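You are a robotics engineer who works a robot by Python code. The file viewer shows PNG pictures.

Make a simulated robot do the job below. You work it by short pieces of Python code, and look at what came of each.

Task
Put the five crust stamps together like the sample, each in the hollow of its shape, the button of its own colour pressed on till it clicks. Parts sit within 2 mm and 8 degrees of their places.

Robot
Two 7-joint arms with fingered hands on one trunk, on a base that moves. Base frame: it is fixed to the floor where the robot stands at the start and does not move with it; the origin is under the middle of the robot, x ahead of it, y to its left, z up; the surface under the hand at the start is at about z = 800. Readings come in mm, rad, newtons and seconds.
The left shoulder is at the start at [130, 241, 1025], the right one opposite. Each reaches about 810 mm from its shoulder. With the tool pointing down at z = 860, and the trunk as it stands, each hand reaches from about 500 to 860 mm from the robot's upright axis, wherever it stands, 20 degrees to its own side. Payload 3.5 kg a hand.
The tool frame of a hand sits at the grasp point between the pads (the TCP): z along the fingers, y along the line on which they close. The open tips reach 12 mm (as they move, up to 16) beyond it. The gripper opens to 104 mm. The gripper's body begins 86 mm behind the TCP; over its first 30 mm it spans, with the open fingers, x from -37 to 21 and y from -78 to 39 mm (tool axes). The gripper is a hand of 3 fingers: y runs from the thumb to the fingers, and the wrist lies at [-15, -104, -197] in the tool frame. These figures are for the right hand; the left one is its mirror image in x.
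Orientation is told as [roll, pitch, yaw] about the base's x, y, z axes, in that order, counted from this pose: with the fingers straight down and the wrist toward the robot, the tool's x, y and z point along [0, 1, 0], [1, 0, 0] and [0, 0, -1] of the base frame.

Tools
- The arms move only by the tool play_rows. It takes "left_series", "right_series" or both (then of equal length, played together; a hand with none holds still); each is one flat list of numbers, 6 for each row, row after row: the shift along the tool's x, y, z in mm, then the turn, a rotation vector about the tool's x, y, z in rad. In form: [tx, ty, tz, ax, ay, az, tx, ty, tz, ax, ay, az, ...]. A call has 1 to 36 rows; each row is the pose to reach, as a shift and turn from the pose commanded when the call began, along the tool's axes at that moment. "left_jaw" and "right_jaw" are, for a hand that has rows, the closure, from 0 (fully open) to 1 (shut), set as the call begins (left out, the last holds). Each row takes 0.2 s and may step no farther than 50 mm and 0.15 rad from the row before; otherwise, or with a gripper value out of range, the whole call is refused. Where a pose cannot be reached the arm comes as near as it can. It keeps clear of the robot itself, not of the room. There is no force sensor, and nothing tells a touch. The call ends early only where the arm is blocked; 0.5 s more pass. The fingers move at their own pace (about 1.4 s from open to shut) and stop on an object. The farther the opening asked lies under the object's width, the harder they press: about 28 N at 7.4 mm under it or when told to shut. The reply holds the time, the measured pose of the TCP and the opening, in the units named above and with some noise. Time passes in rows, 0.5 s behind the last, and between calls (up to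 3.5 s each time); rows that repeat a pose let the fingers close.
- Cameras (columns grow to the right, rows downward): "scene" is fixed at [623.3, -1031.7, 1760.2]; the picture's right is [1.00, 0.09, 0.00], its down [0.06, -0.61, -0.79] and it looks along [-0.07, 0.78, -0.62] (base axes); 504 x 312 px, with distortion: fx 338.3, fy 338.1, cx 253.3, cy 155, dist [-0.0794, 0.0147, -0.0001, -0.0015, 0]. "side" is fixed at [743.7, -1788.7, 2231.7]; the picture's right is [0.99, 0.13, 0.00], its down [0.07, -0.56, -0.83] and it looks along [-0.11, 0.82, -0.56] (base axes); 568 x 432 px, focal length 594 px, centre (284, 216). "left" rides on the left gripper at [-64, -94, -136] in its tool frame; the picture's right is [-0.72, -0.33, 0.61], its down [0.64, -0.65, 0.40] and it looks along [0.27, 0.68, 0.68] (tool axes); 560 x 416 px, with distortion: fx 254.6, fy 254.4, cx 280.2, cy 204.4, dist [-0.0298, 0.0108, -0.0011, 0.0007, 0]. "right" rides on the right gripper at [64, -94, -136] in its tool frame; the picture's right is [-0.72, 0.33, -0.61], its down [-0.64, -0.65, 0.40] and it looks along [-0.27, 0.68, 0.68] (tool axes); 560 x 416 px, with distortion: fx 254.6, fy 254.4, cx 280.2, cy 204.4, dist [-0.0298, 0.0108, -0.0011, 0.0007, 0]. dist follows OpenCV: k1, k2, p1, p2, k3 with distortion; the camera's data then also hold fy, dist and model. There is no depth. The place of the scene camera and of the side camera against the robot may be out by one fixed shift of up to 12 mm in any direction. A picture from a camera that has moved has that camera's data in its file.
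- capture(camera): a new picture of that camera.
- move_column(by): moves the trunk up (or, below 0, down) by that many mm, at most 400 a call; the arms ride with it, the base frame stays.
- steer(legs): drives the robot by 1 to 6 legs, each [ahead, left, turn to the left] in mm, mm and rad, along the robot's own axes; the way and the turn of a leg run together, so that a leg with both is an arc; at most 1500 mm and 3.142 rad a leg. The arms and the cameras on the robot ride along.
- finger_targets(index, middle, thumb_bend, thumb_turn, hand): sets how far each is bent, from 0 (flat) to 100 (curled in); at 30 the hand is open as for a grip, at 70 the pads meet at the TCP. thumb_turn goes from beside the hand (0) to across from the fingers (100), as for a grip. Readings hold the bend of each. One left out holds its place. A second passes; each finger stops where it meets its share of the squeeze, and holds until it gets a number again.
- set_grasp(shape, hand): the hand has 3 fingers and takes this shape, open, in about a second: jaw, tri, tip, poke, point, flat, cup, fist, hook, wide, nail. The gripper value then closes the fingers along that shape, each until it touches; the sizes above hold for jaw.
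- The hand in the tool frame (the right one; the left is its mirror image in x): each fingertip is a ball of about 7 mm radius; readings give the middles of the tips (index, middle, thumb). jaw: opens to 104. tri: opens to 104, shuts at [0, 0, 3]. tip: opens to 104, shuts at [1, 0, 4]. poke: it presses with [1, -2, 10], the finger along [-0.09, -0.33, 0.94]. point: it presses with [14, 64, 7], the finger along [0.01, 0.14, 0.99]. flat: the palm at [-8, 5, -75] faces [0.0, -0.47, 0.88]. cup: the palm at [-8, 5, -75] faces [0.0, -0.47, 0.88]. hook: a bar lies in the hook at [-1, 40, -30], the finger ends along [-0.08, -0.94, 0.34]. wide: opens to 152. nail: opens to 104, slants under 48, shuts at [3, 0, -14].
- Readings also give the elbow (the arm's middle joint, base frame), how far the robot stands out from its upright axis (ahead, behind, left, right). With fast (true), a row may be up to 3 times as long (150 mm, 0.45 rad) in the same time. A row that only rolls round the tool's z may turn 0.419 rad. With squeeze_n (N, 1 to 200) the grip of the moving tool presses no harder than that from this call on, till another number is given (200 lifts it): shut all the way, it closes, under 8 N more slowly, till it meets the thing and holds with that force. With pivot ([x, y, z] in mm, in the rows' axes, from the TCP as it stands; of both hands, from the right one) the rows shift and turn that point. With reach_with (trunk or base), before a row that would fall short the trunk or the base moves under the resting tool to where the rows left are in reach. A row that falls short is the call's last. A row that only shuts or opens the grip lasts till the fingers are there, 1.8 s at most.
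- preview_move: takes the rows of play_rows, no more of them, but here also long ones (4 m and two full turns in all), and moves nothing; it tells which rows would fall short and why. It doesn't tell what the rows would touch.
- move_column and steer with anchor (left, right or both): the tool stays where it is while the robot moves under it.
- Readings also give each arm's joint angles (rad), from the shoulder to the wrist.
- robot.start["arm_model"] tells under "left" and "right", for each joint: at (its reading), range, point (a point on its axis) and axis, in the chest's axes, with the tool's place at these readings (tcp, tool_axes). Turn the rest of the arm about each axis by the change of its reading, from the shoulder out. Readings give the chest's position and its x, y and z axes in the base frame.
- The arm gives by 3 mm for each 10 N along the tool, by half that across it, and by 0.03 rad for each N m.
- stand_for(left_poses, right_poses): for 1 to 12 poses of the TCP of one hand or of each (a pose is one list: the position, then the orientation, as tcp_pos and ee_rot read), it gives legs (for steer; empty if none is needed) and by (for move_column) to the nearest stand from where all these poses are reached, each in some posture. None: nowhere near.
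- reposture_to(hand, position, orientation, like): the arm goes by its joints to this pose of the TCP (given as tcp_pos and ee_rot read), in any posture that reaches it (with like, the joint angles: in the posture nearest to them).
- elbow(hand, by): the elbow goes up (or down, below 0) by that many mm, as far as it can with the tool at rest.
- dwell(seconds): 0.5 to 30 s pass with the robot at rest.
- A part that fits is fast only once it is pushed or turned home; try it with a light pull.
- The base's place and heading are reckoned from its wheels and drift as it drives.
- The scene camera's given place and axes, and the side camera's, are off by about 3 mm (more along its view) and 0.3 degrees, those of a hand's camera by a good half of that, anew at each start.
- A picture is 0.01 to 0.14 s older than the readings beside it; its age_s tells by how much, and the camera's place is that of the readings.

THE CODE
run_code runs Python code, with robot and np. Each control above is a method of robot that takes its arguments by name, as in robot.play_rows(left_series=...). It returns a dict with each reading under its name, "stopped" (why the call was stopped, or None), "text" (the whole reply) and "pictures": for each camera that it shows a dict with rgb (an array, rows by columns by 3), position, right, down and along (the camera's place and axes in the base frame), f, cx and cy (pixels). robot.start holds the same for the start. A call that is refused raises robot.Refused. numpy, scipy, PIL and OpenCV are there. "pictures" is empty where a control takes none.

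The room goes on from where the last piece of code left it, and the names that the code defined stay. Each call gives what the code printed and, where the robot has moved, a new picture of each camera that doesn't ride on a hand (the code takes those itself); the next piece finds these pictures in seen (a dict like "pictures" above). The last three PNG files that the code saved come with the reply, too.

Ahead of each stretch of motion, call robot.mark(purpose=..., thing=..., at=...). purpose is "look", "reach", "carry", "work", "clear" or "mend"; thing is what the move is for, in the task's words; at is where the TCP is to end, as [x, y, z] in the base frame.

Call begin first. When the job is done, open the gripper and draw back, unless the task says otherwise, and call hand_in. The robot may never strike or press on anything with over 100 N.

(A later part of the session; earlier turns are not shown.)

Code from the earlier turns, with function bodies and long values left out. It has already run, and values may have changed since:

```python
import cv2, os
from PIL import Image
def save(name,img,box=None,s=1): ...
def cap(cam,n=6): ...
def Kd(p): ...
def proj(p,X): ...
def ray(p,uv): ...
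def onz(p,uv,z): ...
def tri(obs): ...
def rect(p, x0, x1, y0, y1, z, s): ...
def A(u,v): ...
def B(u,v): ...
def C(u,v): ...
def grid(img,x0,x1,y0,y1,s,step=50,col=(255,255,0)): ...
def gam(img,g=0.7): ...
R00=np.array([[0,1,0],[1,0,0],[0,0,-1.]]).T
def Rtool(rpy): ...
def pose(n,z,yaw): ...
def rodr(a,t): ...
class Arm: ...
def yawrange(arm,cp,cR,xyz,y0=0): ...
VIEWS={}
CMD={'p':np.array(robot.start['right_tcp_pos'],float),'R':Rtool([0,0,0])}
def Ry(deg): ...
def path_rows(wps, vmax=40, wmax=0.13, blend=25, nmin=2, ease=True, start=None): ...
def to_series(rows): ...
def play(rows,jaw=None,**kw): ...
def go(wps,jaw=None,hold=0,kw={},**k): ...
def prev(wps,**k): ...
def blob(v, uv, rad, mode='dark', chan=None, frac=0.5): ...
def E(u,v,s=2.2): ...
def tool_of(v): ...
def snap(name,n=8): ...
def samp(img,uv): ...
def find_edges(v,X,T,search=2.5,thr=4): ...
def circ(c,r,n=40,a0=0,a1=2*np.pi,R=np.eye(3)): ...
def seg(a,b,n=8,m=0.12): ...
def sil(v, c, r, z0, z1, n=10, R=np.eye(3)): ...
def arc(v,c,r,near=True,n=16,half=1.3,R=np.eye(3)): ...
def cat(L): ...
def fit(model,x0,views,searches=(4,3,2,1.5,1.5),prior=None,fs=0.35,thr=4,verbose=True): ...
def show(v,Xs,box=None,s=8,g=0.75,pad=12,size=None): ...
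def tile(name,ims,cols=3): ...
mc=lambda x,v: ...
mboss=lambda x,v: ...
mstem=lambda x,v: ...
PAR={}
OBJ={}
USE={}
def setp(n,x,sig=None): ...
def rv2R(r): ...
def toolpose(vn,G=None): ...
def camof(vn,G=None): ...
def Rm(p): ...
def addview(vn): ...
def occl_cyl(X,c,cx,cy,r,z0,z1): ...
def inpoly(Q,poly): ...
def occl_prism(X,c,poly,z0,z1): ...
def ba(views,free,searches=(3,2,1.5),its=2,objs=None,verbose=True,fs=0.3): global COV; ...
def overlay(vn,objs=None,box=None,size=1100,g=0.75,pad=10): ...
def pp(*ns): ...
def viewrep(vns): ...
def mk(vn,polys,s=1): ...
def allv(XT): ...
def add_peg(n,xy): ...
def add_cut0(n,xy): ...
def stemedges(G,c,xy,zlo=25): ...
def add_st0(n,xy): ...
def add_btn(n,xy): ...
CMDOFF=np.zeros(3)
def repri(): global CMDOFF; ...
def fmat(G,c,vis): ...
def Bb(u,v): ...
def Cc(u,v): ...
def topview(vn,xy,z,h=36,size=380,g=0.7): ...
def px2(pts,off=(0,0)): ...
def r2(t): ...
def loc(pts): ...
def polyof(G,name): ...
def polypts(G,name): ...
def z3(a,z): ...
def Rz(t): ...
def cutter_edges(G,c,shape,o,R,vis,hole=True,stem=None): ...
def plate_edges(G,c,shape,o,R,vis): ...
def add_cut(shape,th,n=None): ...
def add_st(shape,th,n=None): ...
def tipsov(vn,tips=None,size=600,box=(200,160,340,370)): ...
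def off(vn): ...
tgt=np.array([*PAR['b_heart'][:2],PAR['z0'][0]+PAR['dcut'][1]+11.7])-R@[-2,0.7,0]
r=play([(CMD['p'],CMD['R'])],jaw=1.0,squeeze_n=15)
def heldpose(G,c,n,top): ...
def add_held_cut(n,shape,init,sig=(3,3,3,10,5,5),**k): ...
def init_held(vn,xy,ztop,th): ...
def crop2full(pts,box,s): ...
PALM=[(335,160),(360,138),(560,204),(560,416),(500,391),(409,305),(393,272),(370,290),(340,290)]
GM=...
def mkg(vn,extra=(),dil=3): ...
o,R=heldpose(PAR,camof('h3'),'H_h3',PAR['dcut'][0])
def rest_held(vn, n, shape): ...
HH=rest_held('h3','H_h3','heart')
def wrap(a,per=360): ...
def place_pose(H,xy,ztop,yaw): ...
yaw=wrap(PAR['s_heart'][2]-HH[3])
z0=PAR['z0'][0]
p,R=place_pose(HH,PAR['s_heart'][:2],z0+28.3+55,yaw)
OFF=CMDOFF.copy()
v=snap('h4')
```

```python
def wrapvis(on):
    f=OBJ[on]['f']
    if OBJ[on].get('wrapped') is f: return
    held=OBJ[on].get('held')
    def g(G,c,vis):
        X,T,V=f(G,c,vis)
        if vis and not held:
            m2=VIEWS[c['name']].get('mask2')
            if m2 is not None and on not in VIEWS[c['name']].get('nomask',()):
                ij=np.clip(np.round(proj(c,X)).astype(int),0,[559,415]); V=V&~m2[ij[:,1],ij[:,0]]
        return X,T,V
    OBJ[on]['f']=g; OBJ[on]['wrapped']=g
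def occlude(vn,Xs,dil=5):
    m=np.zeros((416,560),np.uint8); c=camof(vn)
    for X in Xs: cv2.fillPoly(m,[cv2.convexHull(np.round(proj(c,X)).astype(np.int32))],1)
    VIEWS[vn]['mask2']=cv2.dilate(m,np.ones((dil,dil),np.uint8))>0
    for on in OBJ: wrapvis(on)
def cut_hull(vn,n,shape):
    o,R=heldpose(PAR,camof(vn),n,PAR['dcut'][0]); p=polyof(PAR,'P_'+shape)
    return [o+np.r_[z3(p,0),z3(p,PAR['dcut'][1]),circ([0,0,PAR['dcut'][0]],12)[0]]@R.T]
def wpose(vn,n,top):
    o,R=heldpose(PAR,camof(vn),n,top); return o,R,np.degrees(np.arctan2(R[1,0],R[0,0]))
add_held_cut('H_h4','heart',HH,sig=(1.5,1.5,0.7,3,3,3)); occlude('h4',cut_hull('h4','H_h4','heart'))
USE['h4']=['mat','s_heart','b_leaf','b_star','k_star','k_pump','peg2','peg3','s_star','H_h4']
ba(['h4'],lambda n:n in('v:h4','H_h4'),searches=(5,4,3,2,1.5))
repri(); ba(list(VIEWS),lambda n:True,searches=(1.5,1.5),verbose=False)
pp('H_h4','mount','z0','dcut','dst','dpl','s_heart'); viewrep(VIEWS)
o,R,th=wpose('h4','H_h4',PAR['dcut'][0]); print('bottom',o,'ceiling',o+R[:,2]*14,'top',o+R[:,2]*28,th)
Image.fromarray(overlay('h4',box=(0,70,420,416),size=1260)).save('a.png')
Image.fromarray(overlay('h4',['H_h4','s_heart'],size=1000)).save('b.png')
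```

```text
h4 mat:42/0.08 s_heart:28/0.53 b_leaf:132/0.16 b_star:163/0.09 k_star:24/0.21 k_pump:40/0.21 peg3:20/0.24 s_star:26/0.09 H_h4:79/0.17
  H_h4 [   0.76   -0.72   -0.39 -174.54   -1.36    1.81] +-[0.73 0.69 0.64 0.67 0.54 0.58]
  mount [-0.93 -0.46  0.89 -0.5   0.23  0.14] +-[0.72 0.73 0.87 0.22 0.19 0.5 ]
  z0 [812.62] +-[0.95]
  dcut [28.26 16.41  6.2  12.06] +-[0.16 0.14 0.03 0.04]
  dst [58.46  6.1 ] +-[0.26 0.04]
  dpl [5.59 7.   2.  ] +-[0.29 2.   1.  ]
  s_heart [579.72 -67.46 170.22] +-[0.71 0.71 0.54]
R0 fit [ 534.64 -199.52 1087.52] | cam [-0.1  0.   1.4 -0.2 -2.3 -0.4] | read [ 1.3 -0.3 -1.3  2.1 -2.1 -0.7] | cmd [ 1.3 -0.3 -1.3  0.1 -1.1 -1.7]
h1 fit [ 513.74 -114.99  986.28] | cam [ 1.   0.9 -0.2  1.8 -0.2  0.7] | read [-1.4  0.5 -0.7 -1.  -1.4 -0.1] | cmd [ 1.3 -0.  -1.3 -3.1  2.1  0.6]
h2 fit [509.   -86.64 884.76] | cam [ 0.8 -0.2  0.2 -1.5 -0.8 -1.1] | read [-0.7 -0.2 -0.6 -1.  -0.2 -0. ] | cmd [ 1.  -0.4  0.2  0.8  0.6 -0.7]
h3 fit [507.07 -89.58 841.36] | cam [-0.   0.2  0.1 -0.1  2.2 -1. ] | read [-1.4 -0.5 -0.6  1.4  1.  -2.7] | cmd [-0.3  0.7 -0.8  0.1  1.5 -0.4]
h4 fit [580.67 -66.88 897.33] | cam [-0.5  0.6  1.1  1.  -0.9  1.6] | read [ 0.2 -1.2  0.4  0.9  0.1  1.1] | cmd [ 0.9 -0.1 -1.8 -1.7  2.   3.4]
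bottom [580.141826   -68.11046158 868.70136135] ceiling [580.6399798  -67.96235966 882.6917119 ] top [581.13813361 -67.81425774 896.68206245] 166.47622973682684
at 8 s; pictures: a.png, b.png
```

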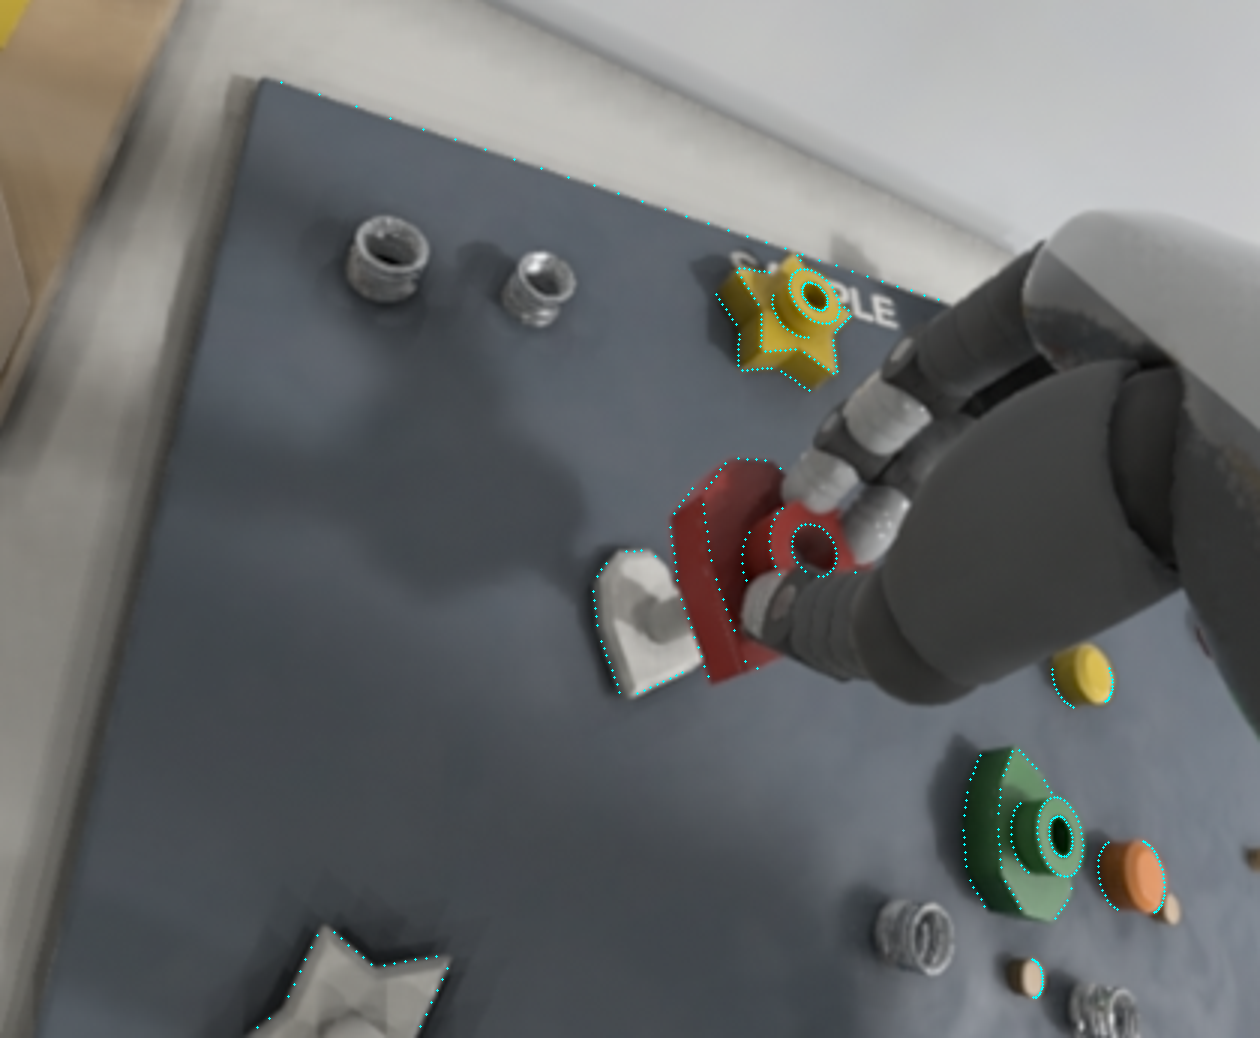

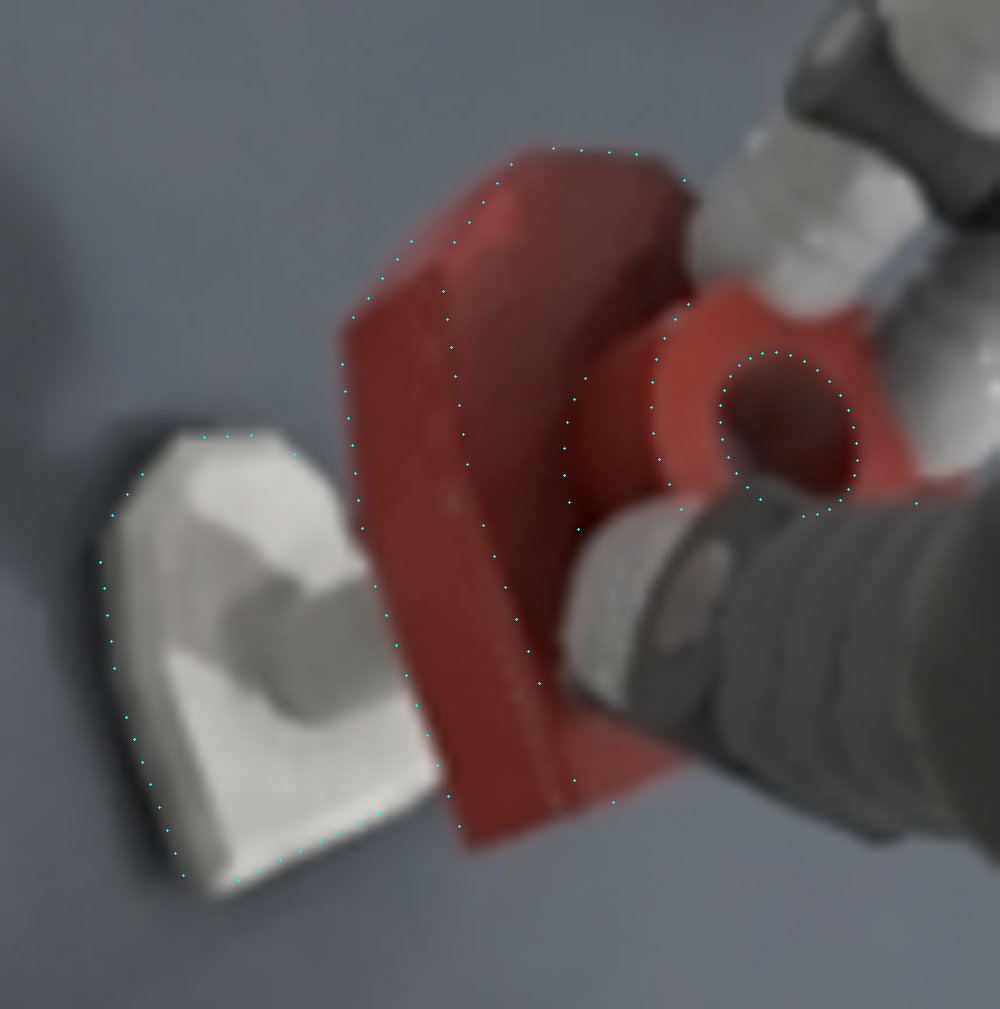

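```python
box=(210,210,310,310)
v=snap('h4b'); VIEWS.pop('h4b')
ims=[np.array(Image.fromarray(gam(x['rgb'],0.6).astype(np.uint8)).crop(box).resize((640,640),Image.BICUBIC)) for x in (VIEWS['h3'],VIEWS['h4'],v)]
ch=lambda x: np.clip((x[...,0]/(x.sum(2)+10)-0.3)*3,0,1)*255
mix=np.stack([ch(VIEWS['h3']['rgb']),ch(VIEWS['h4']['rgb']),ch(v['rgb'])],2)
ims.append(np.array(Image.fromarray(mix.astype(np.uint8)).crop(box).resize((640,640),Image.BICUBIC)))
tile('a.png',ims,2)
pp('b_heart','b_leaf','b_star','s_star','Q_heart','P_heart')
```

```text
h4b cam in tool(reading) [  65.34  -95.46 -136.7 ] cam in tool(cmd) [  63.9   -95.76 -138.97] rot(cmd) [ 0.0026 -0.0029 -0.0018]
  b_heart [ 506.46  -90.21 -144.86] +-[0.66 0.68 0.33]
  b_leaf [ 539.93 -219.63   15.3 ] +-[0.68 0.69 0.5 ]
  b_star [712.57 -93.73  10.53] +-[0.81 0.83 0.29]
  s_star [480.45 -19.56 171.35] +-[0.72 0.73 0.22]
  Q_heart [ 21.5    7.64  13.98  -4.97  22.05 -15.09  20.09 -20.09  11.6  -17.24   3.44 -12.81] +-[0.39 0.83 0.71 0.6  0.32 0.61 0.44 0.57 0.89 1.02 1.31 1.37]
  P_heart [ 27.42  11.11  16.72  -3.75  26.07 -17.21  23.75 -24.08  12.68 -21.45   2.45 -18.18] +-[0.22 0.79 0.68 0.41 0.19 0.35 0.27 0.27 0.48 0.48 1.09 1.16]
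at 8 s; pictures: a.png
```

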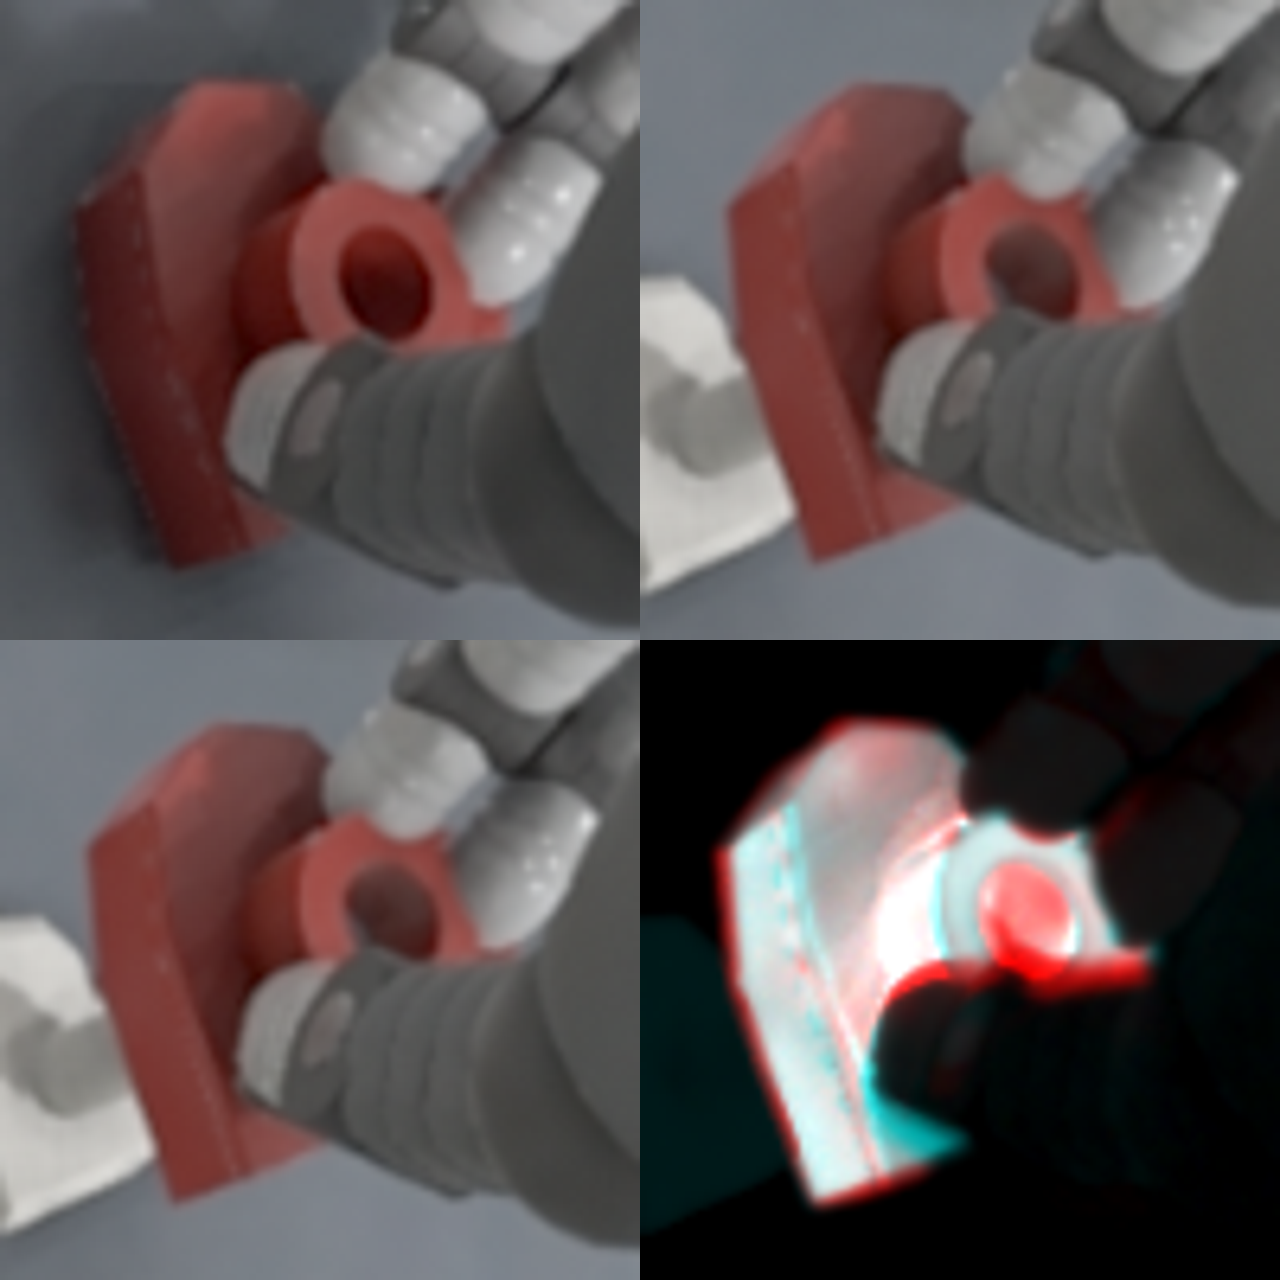

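```python
GM2=crop2full([(320,150),(350,70),(400,0),(640,0),(640,610),(450,560),(235,450),(240,370),(290,318),(370,305),(400,320),(480,315),(470,290),(440,205),(400,200),(365,175),(330,180)],(210,210),6.4)
mkg('h4',[GM2])
ba(['h4'],lambda n:n in('v:h4','H_h4'),searches=(2,1.5,1.5))
ba(list(VIEWS),lambda n:True,searches=(1.5,1.5),verbose=False)
pp('H_h4','s_heart')
o,R,th=wpose('h4','H_h4',PAR['dcut'][0]); print('bottom',o,'ceiling',o+R[:,2]*14,'top',o+R[:,2]*28,th)
# local check: stamp fitted in this view alone
setp('t',PAR['s_heart']); add_st('heart',PAR['s_heart'][2],'t'); wrapvis('t'); USE['h4'].append('t'); ba(['h4'],lambda n:n=='t',objs=['t']); USE['h4'].remove('t'); pp('t')
Image.fromarray(overlay('h4',['H_h4','s_heart'],size=1000)).save('b.png')
```

```text
h4 mat:42/0.06 s_heart:27/0.29 b_leaf:133/0.15 b_star:163/0.09 k_star:24/0.19 k_pump:40/0.21 peg3:20/0.18 s_star:26/0.10 H_h4:72/0.15
  H_h4 [   0.71   -0.71   -0.38 -174.53   -1.34    1.82] +-[0.74 0.69 0.64 0.68 0.54 0.63]
  s_heart [579.72 -67.44 170.12] +-[0.71 0.71 0.53]
bottom [580.10993034 -68.06435171 868.7204861 ] ceiling [580.60868112 -67.9224565  882.71087971] top [581.10743189 -67.7805613  896.70127332] 166.47765025409197
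h4 t:29/0.12
  t [579.35 -67.62 169.43] +-[0.15 0.13 0.75]
at 8 s; pictures: b.png
```

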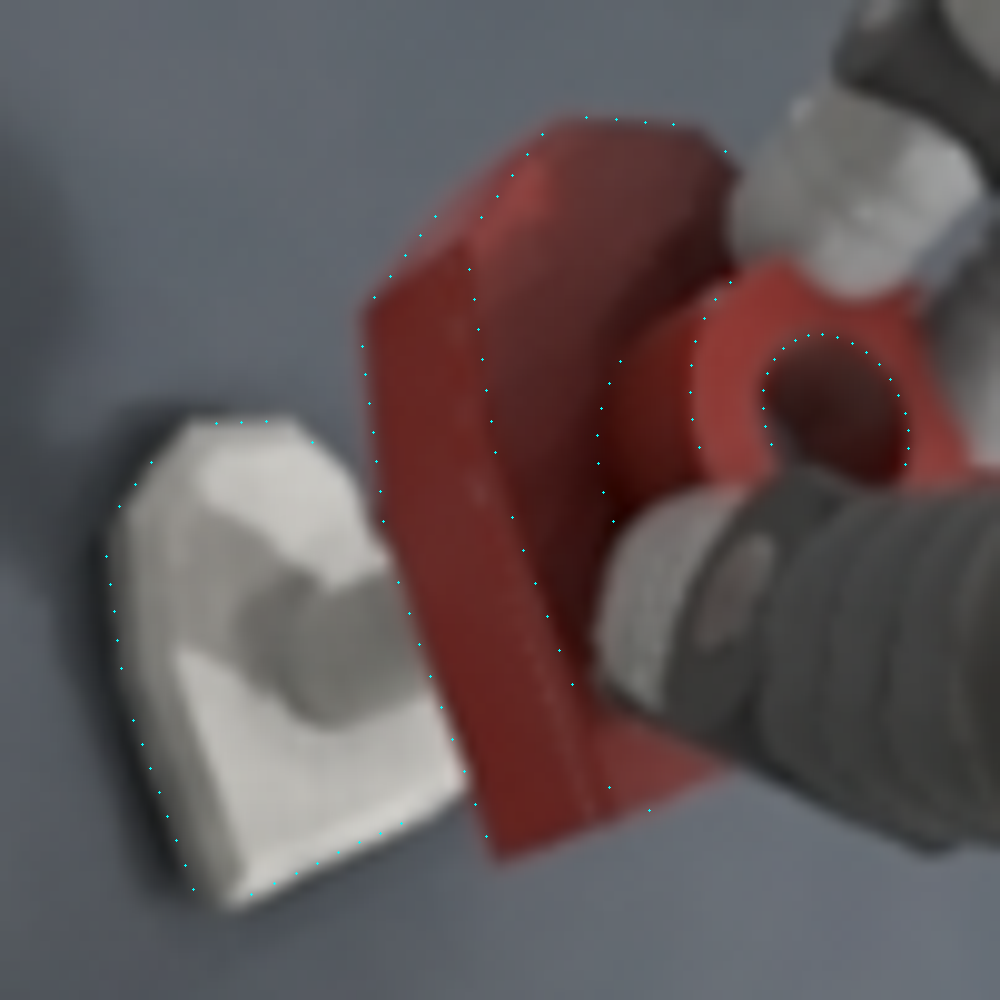

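```python
def aim(vn,n,top,xy,zb,th=None,ktilt=1.0,href=0):
    # commanded pose that puts the held thing's bottom centre at (xy, zb), upright, heading th
    v=VIEWS[vn]; tp,tR=toolpose(vn); o,R,t0=wpose(vn,n,top)
    ax=np.cross(R[:,2],[0,0,1]); D=rv2R(ax*ktilt)
    if th is not None: D=Rz(wrap(th-t0))@D
    ref=o+R[:,2]*href
    tp2=np.array([*xy,zb+href])+D@(tp-ref)
    return v['cmd']['p']+(tp2-tp), D@v['cmd']['R']
tgt=(579.6,-67.5); z0=PAR['z0'][0]
p1,R1=aim('h4','H_h4',PAR['dcut'][0],tgt,z0+51,170.0,0.8,14)
p2,_=aim('h4','H_h4',PAR['dcut'][0],tgt,z0+36,170.0,0.8,14)
print(p1,p2)
play([(p1,R1),((2*p1+p2)/3,R1),((p1+2*p2)/3,R1),(p2,R1)])
v=snap('h5'); v['contact']=True; addview('h5'); mkg('h5',[GM2])
save('a.png',gam(v['rgb'],0.7),(170,190,330,340),7)
```

```text
[580.1102707  -66.74150089 890.38309149] [580.1102707  -66.74150089 875.38309149]
t 9.4 rows 4 stop None tcp [580.6 -67.7 875.4] err [ 0.5 -1.   0. ] [-0.006  0.001 -0.003] gap 13.5 tips [[5.9, 15.2, 4.4], [-10.1, 12.9, 4.5], [0.2, -16.3, 2.6]]
h5 cam in tool(reading) [  65.13  -96.17 -137.34] cam in tool(cmd) [  65.39  -95.37 -136.9 ] rot(cmd) [-0.0042  0.0003 -0.0027]
at 9 s; pictures: scene, side, a.png
```

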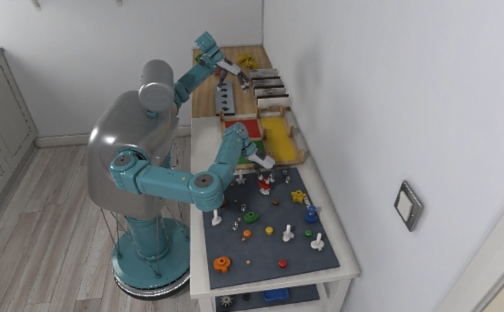

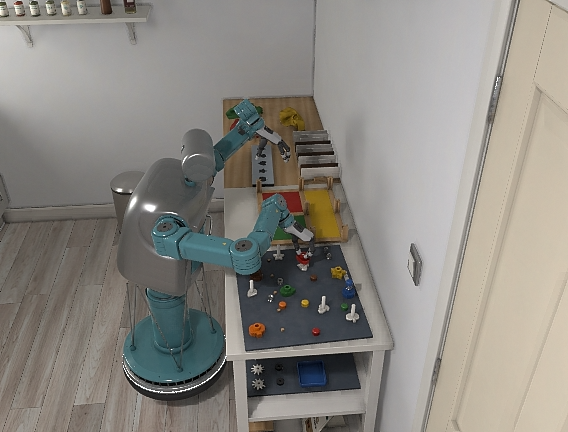

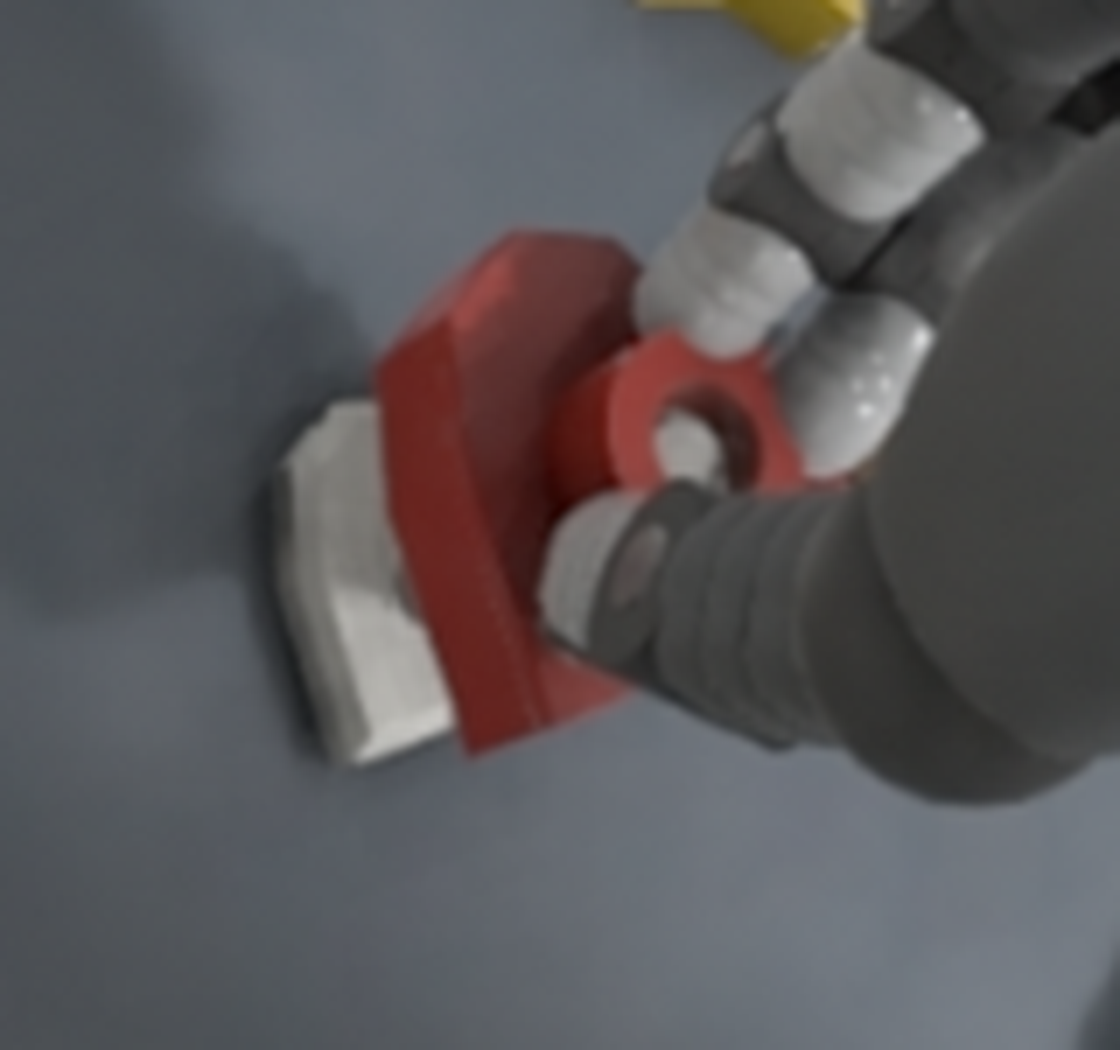

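```python
add_held_cut('H_h5','heart',PAR['H_h4'],sig=(1,1,0.5,2,2,2),hole=False); 
setp('s_heart2',PAR['s_heart'],[2,2,5]); add_st('heart',PAR['s_heart'][2],'s_heart2')
occlude('h5',cut_hull('h5','H_h5','heart'))
USE['h5']=['mat','s_heart2','b_leaf','b_star','k_star','k_pump','peg3','s_star','H_h5']
ba(['h5'],lambda n:n in('v:h5','H_h5','s_heart2'),searches=(4,3,2,1.5))
pp('H_h5','s_heart2'); viewrep(['h5'])
o,R,th=wpose('h5','H_h5',PAR['dcut'][0]); print('bottom',o,'ceiling',o+R[:,2]*14,'top',o+R[:,2]*28,th)
Image.fromarray(overlay('h5',['H_h5','s_heart2'],size=900)).save('b.png')
```

```text
h5 mat:37/0.13 s_heart2:22/0.08 b_leaf:133/0.13 b_star:159/0.14 k_star:40/0.18 k_pump:40/0.24 peg3:10/0.13 s_star:25/0.07 H_h5:52/0.14
  H_h5 [   0.75   -0.65   -0.35 -174.87   -1.29    2.33] +-[0.35 0.22 0.46 0.69 0.48 0.69]
  s_heart2 [579.71 -67.54 170.48] +-[0.19 0.16 0.85]
h5 fit [579.84 -66.27 876.4 ] | cam [-1.   0.4  0.2  0.7  0.4  0.2] | read [ 0.8 -1.4 -1.  -0.9  1.1  0.2] | cmd [ 0.3 -0.5 -1.   4.9  0.1  2.9]
bottom [579.91148702 -67.26283397 847.81074999] ceiling [580.15096051 -67.17859432 861.80844824] top [580.390434   -67.09435468 875.80614648] 169.70560713178875
at 9 s; pictures: b.png
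```

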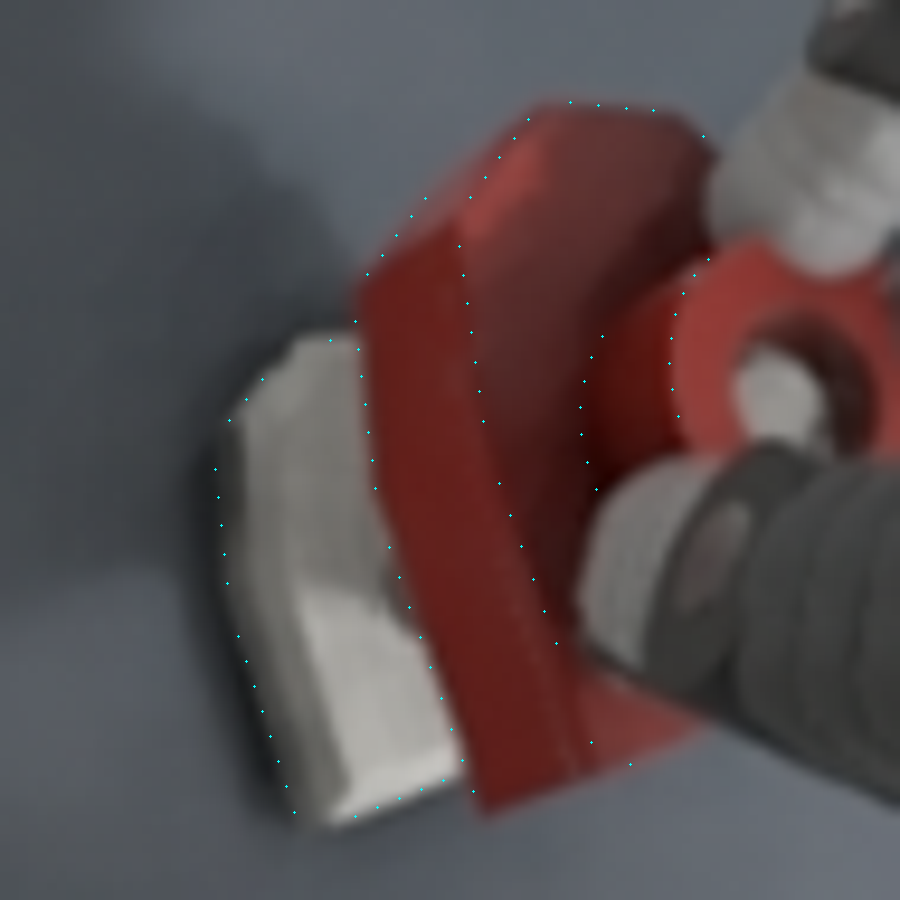

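```python
p2,R2=aim('h5','H_h5',PAR['dcut'][0],(579.6,-67.5),z0-0.3,170.2,0.5,7)
p0=CMD['p'].copy()
play([(np.r_[p2[:2],p0[2]+(p2[2]-p0[2])*u],R2) for u in (0.25,0.55,0.78,0.92,1)])
v=snap('h6'); v['contact']=True; addview('h6'); mkg('h6',[GM2])
add_held_cut('H_h6','heart',PAR['H_h5'],sig=(1,1,1,2,2,2),hole=False,stem=[(7.5,20,60)])
occlude('h6',cut_hull('h6','H_h6','heart'))
USE['h6']=['mat','b_leaf','b_star','k_star','k_pump','s_star','H_h6']
ba(['h6'],lambda n:n in('v:h6','H_h6'),searches=(4,3,2,1.5))
pp('H_h6'); viewrep(['h6'])
o,R,th=wpose('h6','H_h6',PAR['dcut'][0]); print('bottom',o,'top',o+R[:,2]*28,th,z0)
Image.fromarray(overlay('h6',box=(0,70,420,416),size=1260)).save('a.png')
save('b.png',gam(v['rgb'],0.7),(190,190,330,330),7)
```

```text
t 10.8 rows 5 stop None tcp [578.1 -68.  840.8] err [-1.4 -0.9  1. ] [ 0.     0.001 -0.001] gap 12.5 tips [[7.6, 13.4, 3.9], [-10.1, 12.9, 4.5], [-0.7, -16.5, 3.0]]
h6 cam in tool(reading) [  65.35  -93.93 -135.77] cam in tool(cmd) [  64.23  -94.84 -136.88] rot(cmd) [ 0.0041 -0.0011 -0.0003]
h6 mat:31/0.27 b_leaf:145/0.15 b_star:151/0.11 k_star:16/0.32 k_pump:39/0.38 s_star:22/0.12 H_h6:42/0.10
  H_h6 [   0.95   -0.91   -0.1  -173.6    -1.91    2.61] +-[0.56 0.39 0.77 1.02 1.02 0.95]
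h6 fit [579.34 -66.29 841.17] | cam [-0.5  0.2 -0.7  1.5 -0.7  2.7] | read [-1.2 -1.7 -0.4 -2.4  1.2  1.9] | cmd [ 0.1 -0.8 -1.3 -2.6  0.4  2.9]
bottom [579.5893092  -67.55015936 812.83233076] top [580.02890224 -67.41564846 840.82855666] 171.46828238299767 812.5578515307128
at 11 s; pictures: scene, side, a.png, b.png
```

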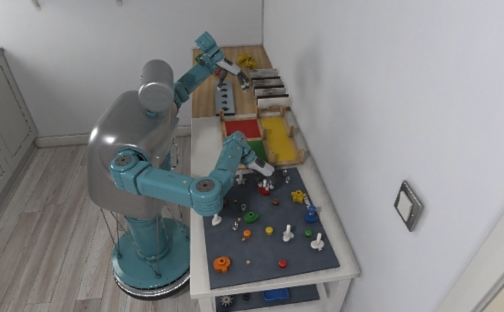

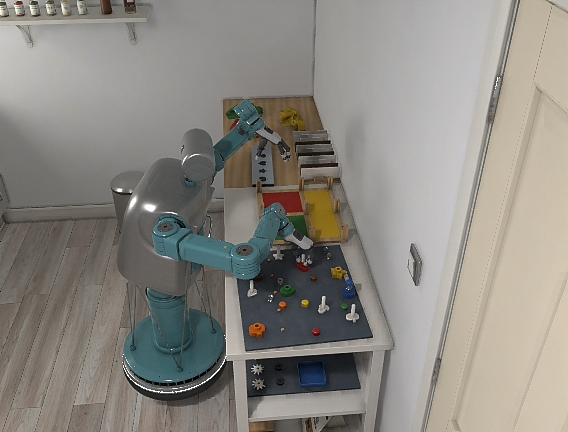

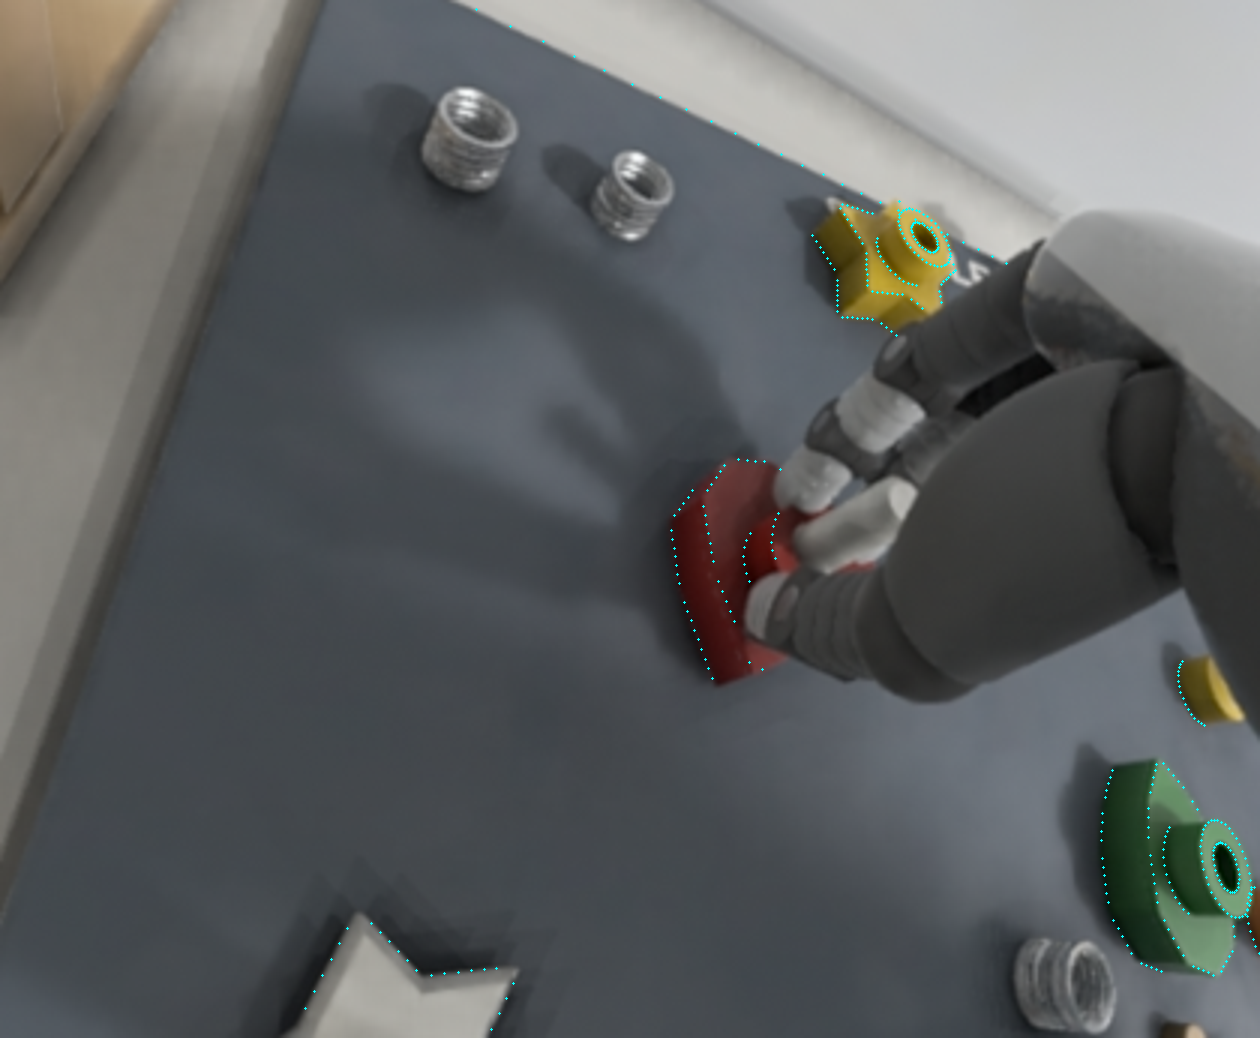

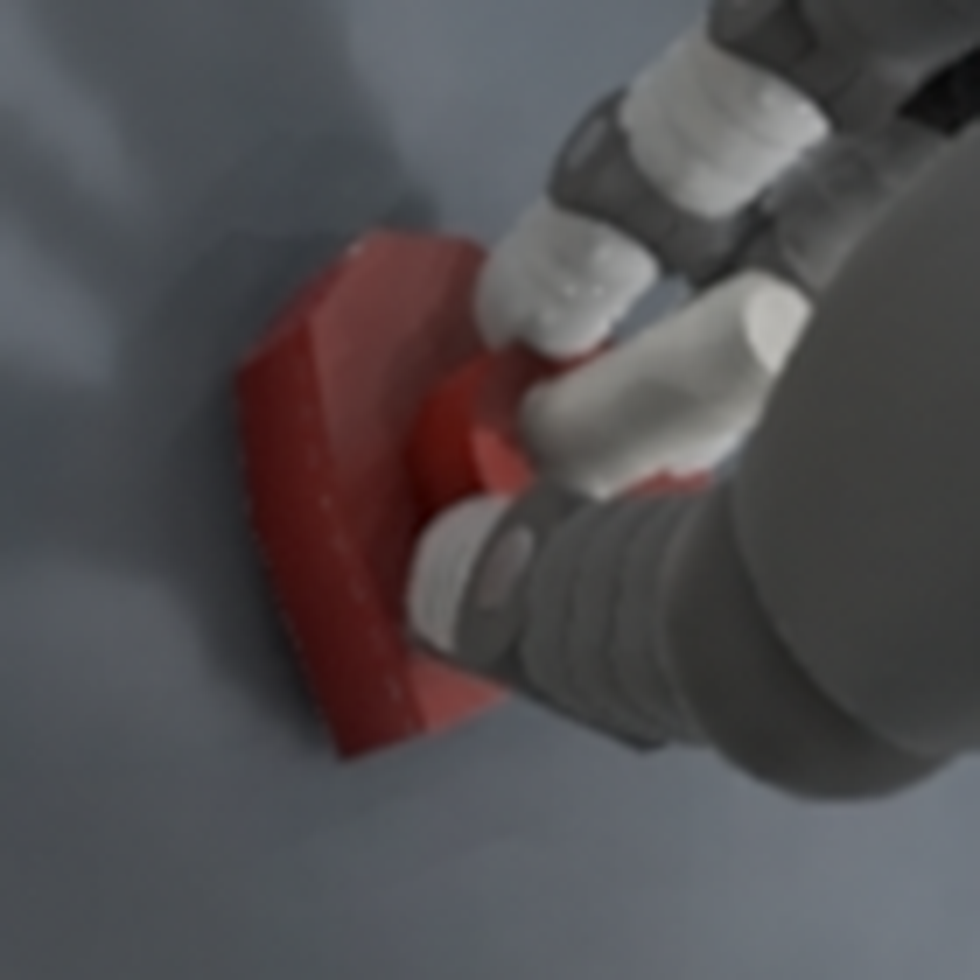

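```python
setp('dsp',[20,9.8,7.3],[4,2,2])
def spring_edges(G,c,o,R,vis):
    h,ro,ri=G['dsp']; cl={'position':R.T@(c['position']-o)}
    X,T=cat([arc(cl,[0,0,h-1],ro,False,22,1.4),sil(cl,np.zeros(3),ro,2,h-2,10),arc(cl,[0,0,1],ro,True,16,1.3)])
    return o+X@R.T,T@R.T,np.ones(len(X),bool)
def add_sp(n,xy):
    setp(n,xy); OBJ[n]={'p':[n,'z0','dsp'],'w':0.5,'f':lambda G,c,vis: spring_edges(G,c,np.array([*G[n],G['z0'][0]]),np.eye(3),vis)}
def F(u,v): return np.array([(u+.5)/3-.5,70+(v+.5)/3-.5])
for n,a,b in (('sp1',(158,277),(470,118)),('sp2',(222,306),(640,180)),('sp3',(258,620),(1088,985))):
    X,e=tri([(camof('R0'),C(*a)),(camof('h6'),F(*b))]); print(n,X,e); add_sp(n,X[:2])
add_sp('sp4',onz(camof('R0'),C(355,721),z0+20)[0,:2])
for vn in VIEWS: USE[vn]+=['sp1','sp2','sp3']
USE['R0'].append('sp4')
for on in OBJ: wrapvis(on)
ba(list(VIEWS),lambda n:n in('sp1','sp2','sp3','sp4','dsp'),objs=['sp1','sp2','sp3','sp4'],searches=(3,2,1.5))
pp('sp1','sp2','sp3','sp4','dsp')
tile('a.png',[overlay(vn,[on],size=420,pad=5) for vn,on in (('h6','sp1'),('h6','sp2'),('h6','sp3'),('h4','sp1'),('h4','sp2'),('h3','sp3'),('R0','sp3'),('R0','sp4'),('h2','sp3'))])
```

```text
sp1 [659.28001855  41.00292317 826.31015689] [array([-0., -0.]), array([0., 0.])]
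sp2 [672.36279305  -1.18785793 827.74251814] [array([0. , 0.1]), array([-0.1, -0.3])]
sp3 [ 507.83673796 -170.71540351  828.04660328] [array([-0.1,  0.1]), array([ 0. , -0.3])]
R0 sp1:58/0.17 sp2:58/0.20 sp3:55/0.34 sp4:57/0.14
h1 sp1:58/0.14 sp2:58/0.13 sp3:56/0.32
h2 sp1:56/0.17 sp2:58/0.21 sp3:58/0.23
h3 sp1:52/0.28 sp2:55/0.20 sp3:57/0.30
h4 sp1:58/0.20 sp2:57/0.14 sp3:54/0.27
h5 sp1:58/0.19 sp2:55/0.13 sp3:56/0.38
h6 sp1:57/0.25 sp2:57/0.14 sp3:51/0.41
  sp1 [657.67  39.02] +-[0.15 0.08]
  sp2 [671.69  -1.8 ] +-[0.17 0.09]
  sp3 [ 507.43 -170.21] +-[0.1  0.12]
  sp4 [ 487.87 -262.45] +-[0.26 0.35]
  dsp [18.08  8.95  7.3 ] +-[0.16 0.05 2.  ]
at 11 s; pictures: a.png
```

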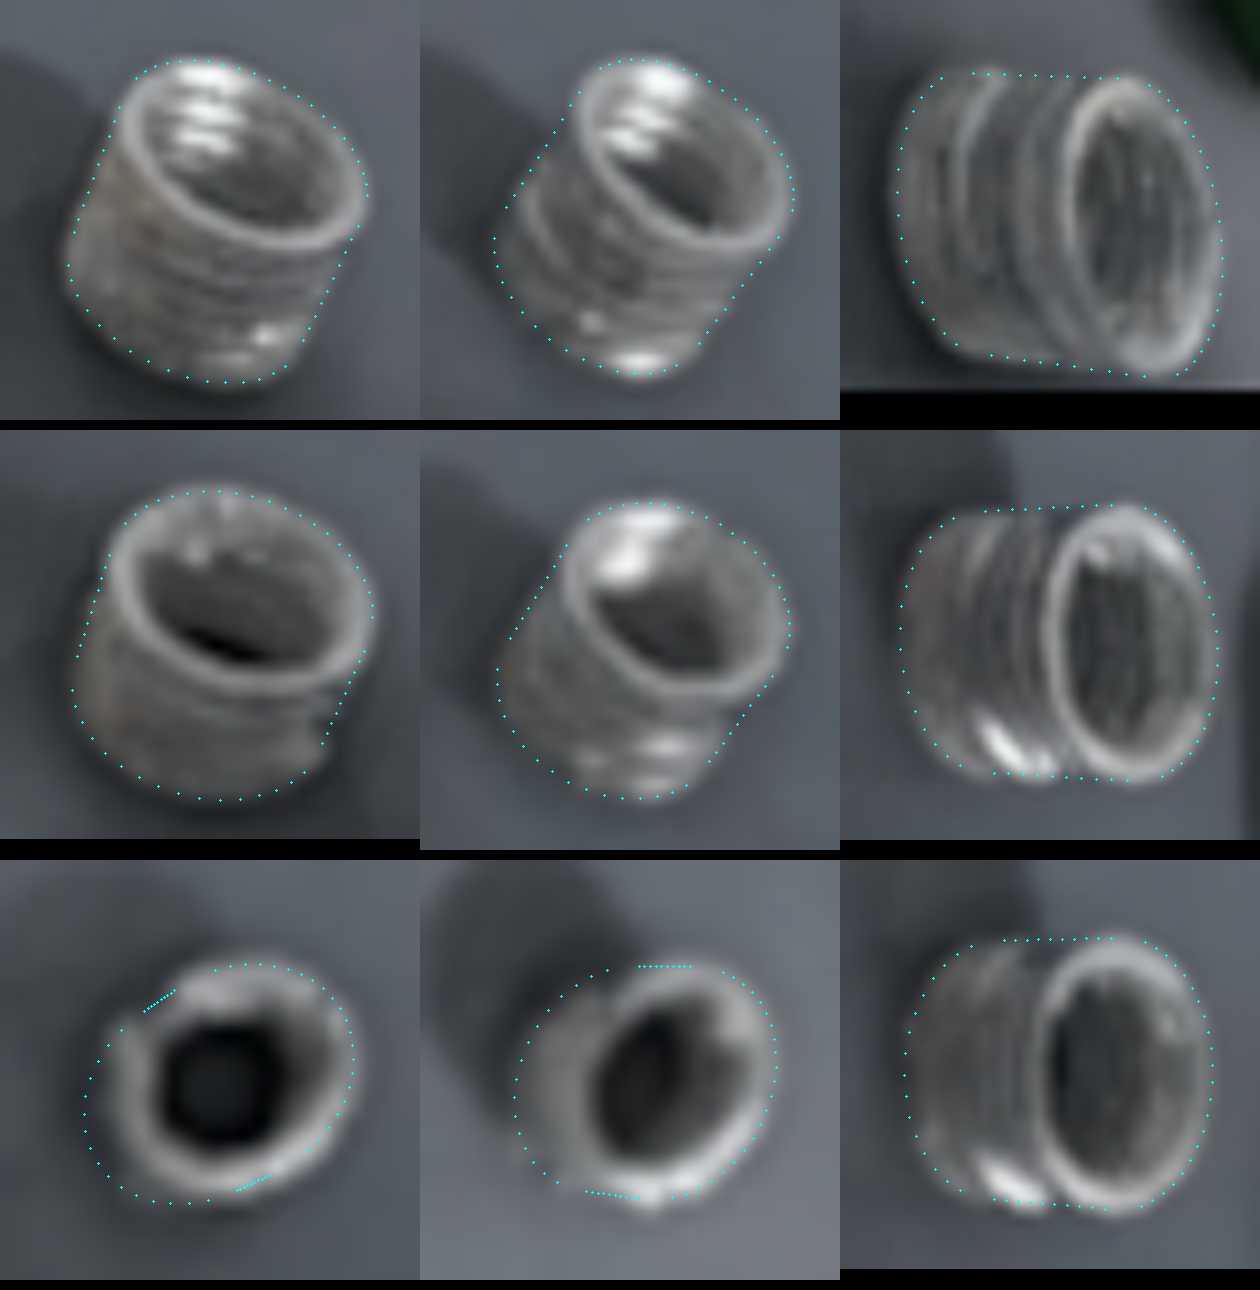

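```python
def hand_at(xy,z,yaw,inhand=(0.3,-1.5)):
    R=Ry(yaw); return np.array([*xy,z])-(R@R00.T)@[*inhand,0],R
OFF=np.array([-0.6,0.4,1.0])
p,R=hand_at(PAR['sp2'],z0+14,-8); p=p-OFF
robot.mark(purpose='clear',thing='red heart cutter',at=[float(CMD['p'][0]),float(CMD['p'][1]),892.])
a=CMD['p'].copy(); Ra=CMD['R']
play([(a,Ra)]*2,jaw=0.62)
robot.mark(purpose='reach',thing='spring for the heart stamp',at=[float(x) for x in p])
go([(a+[0,0,56],Ra),(np.r_[p[:2],880],R),(p,R)],vmax=32,blend=14)
r=play([(CMD['p'],CMD['R'])],jaw=1.0,squeeze_n=6)
v=snap('h7'); v['contact']=True; addview('h7')
save('a.png',gam(v['rgb'],0.7),(200,200,330,320),8)
save('b.png',gam(v['rgb'],0.8),None,2.2)
```

```text
t 12.3 rows 2 stop None tcp [578.1 -68.1 839.7] err [-1.4 -1.  -0.1] [ 0.     0.001 -0.001] gap 40.3 tips [[7.2, 26.7, 3.1], [-10.6, 26.7, 4.5], [0.5, -28.2, 3.4]]
t 14.6 rows 9 stop None tcp [670.6  -2.8 826.2] err [-1.6 -2.1  0.6] [ 0.001 -0.    -0.   ] gap 40.3 tips [[7.2, 26.7, 3.1], [-10.6, 26.7, 4.5], [0.5, -28.2, 3.4]]
t 16.5 rows 1 stop None tcp [670.8  -2.4 826.5] err [-1.4 -1.7  0.9] [ 0.001 -0.    -0.   ] gap 10.9 tips [[5.7, 9.6, 3.9], [-11.4, 10.5, 3.9], [-0.2, -15.9, 2.9]]
h7 cam in tool(reading) [  64.7   -93.63 -136.74] cam in tool(cmd) [  62.7   -94.75 -137.74] rot(cmd) [ 0.0022  0.0015 -0.0004]
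at 16 s; pictures: scene, side, a.png, b.png
```

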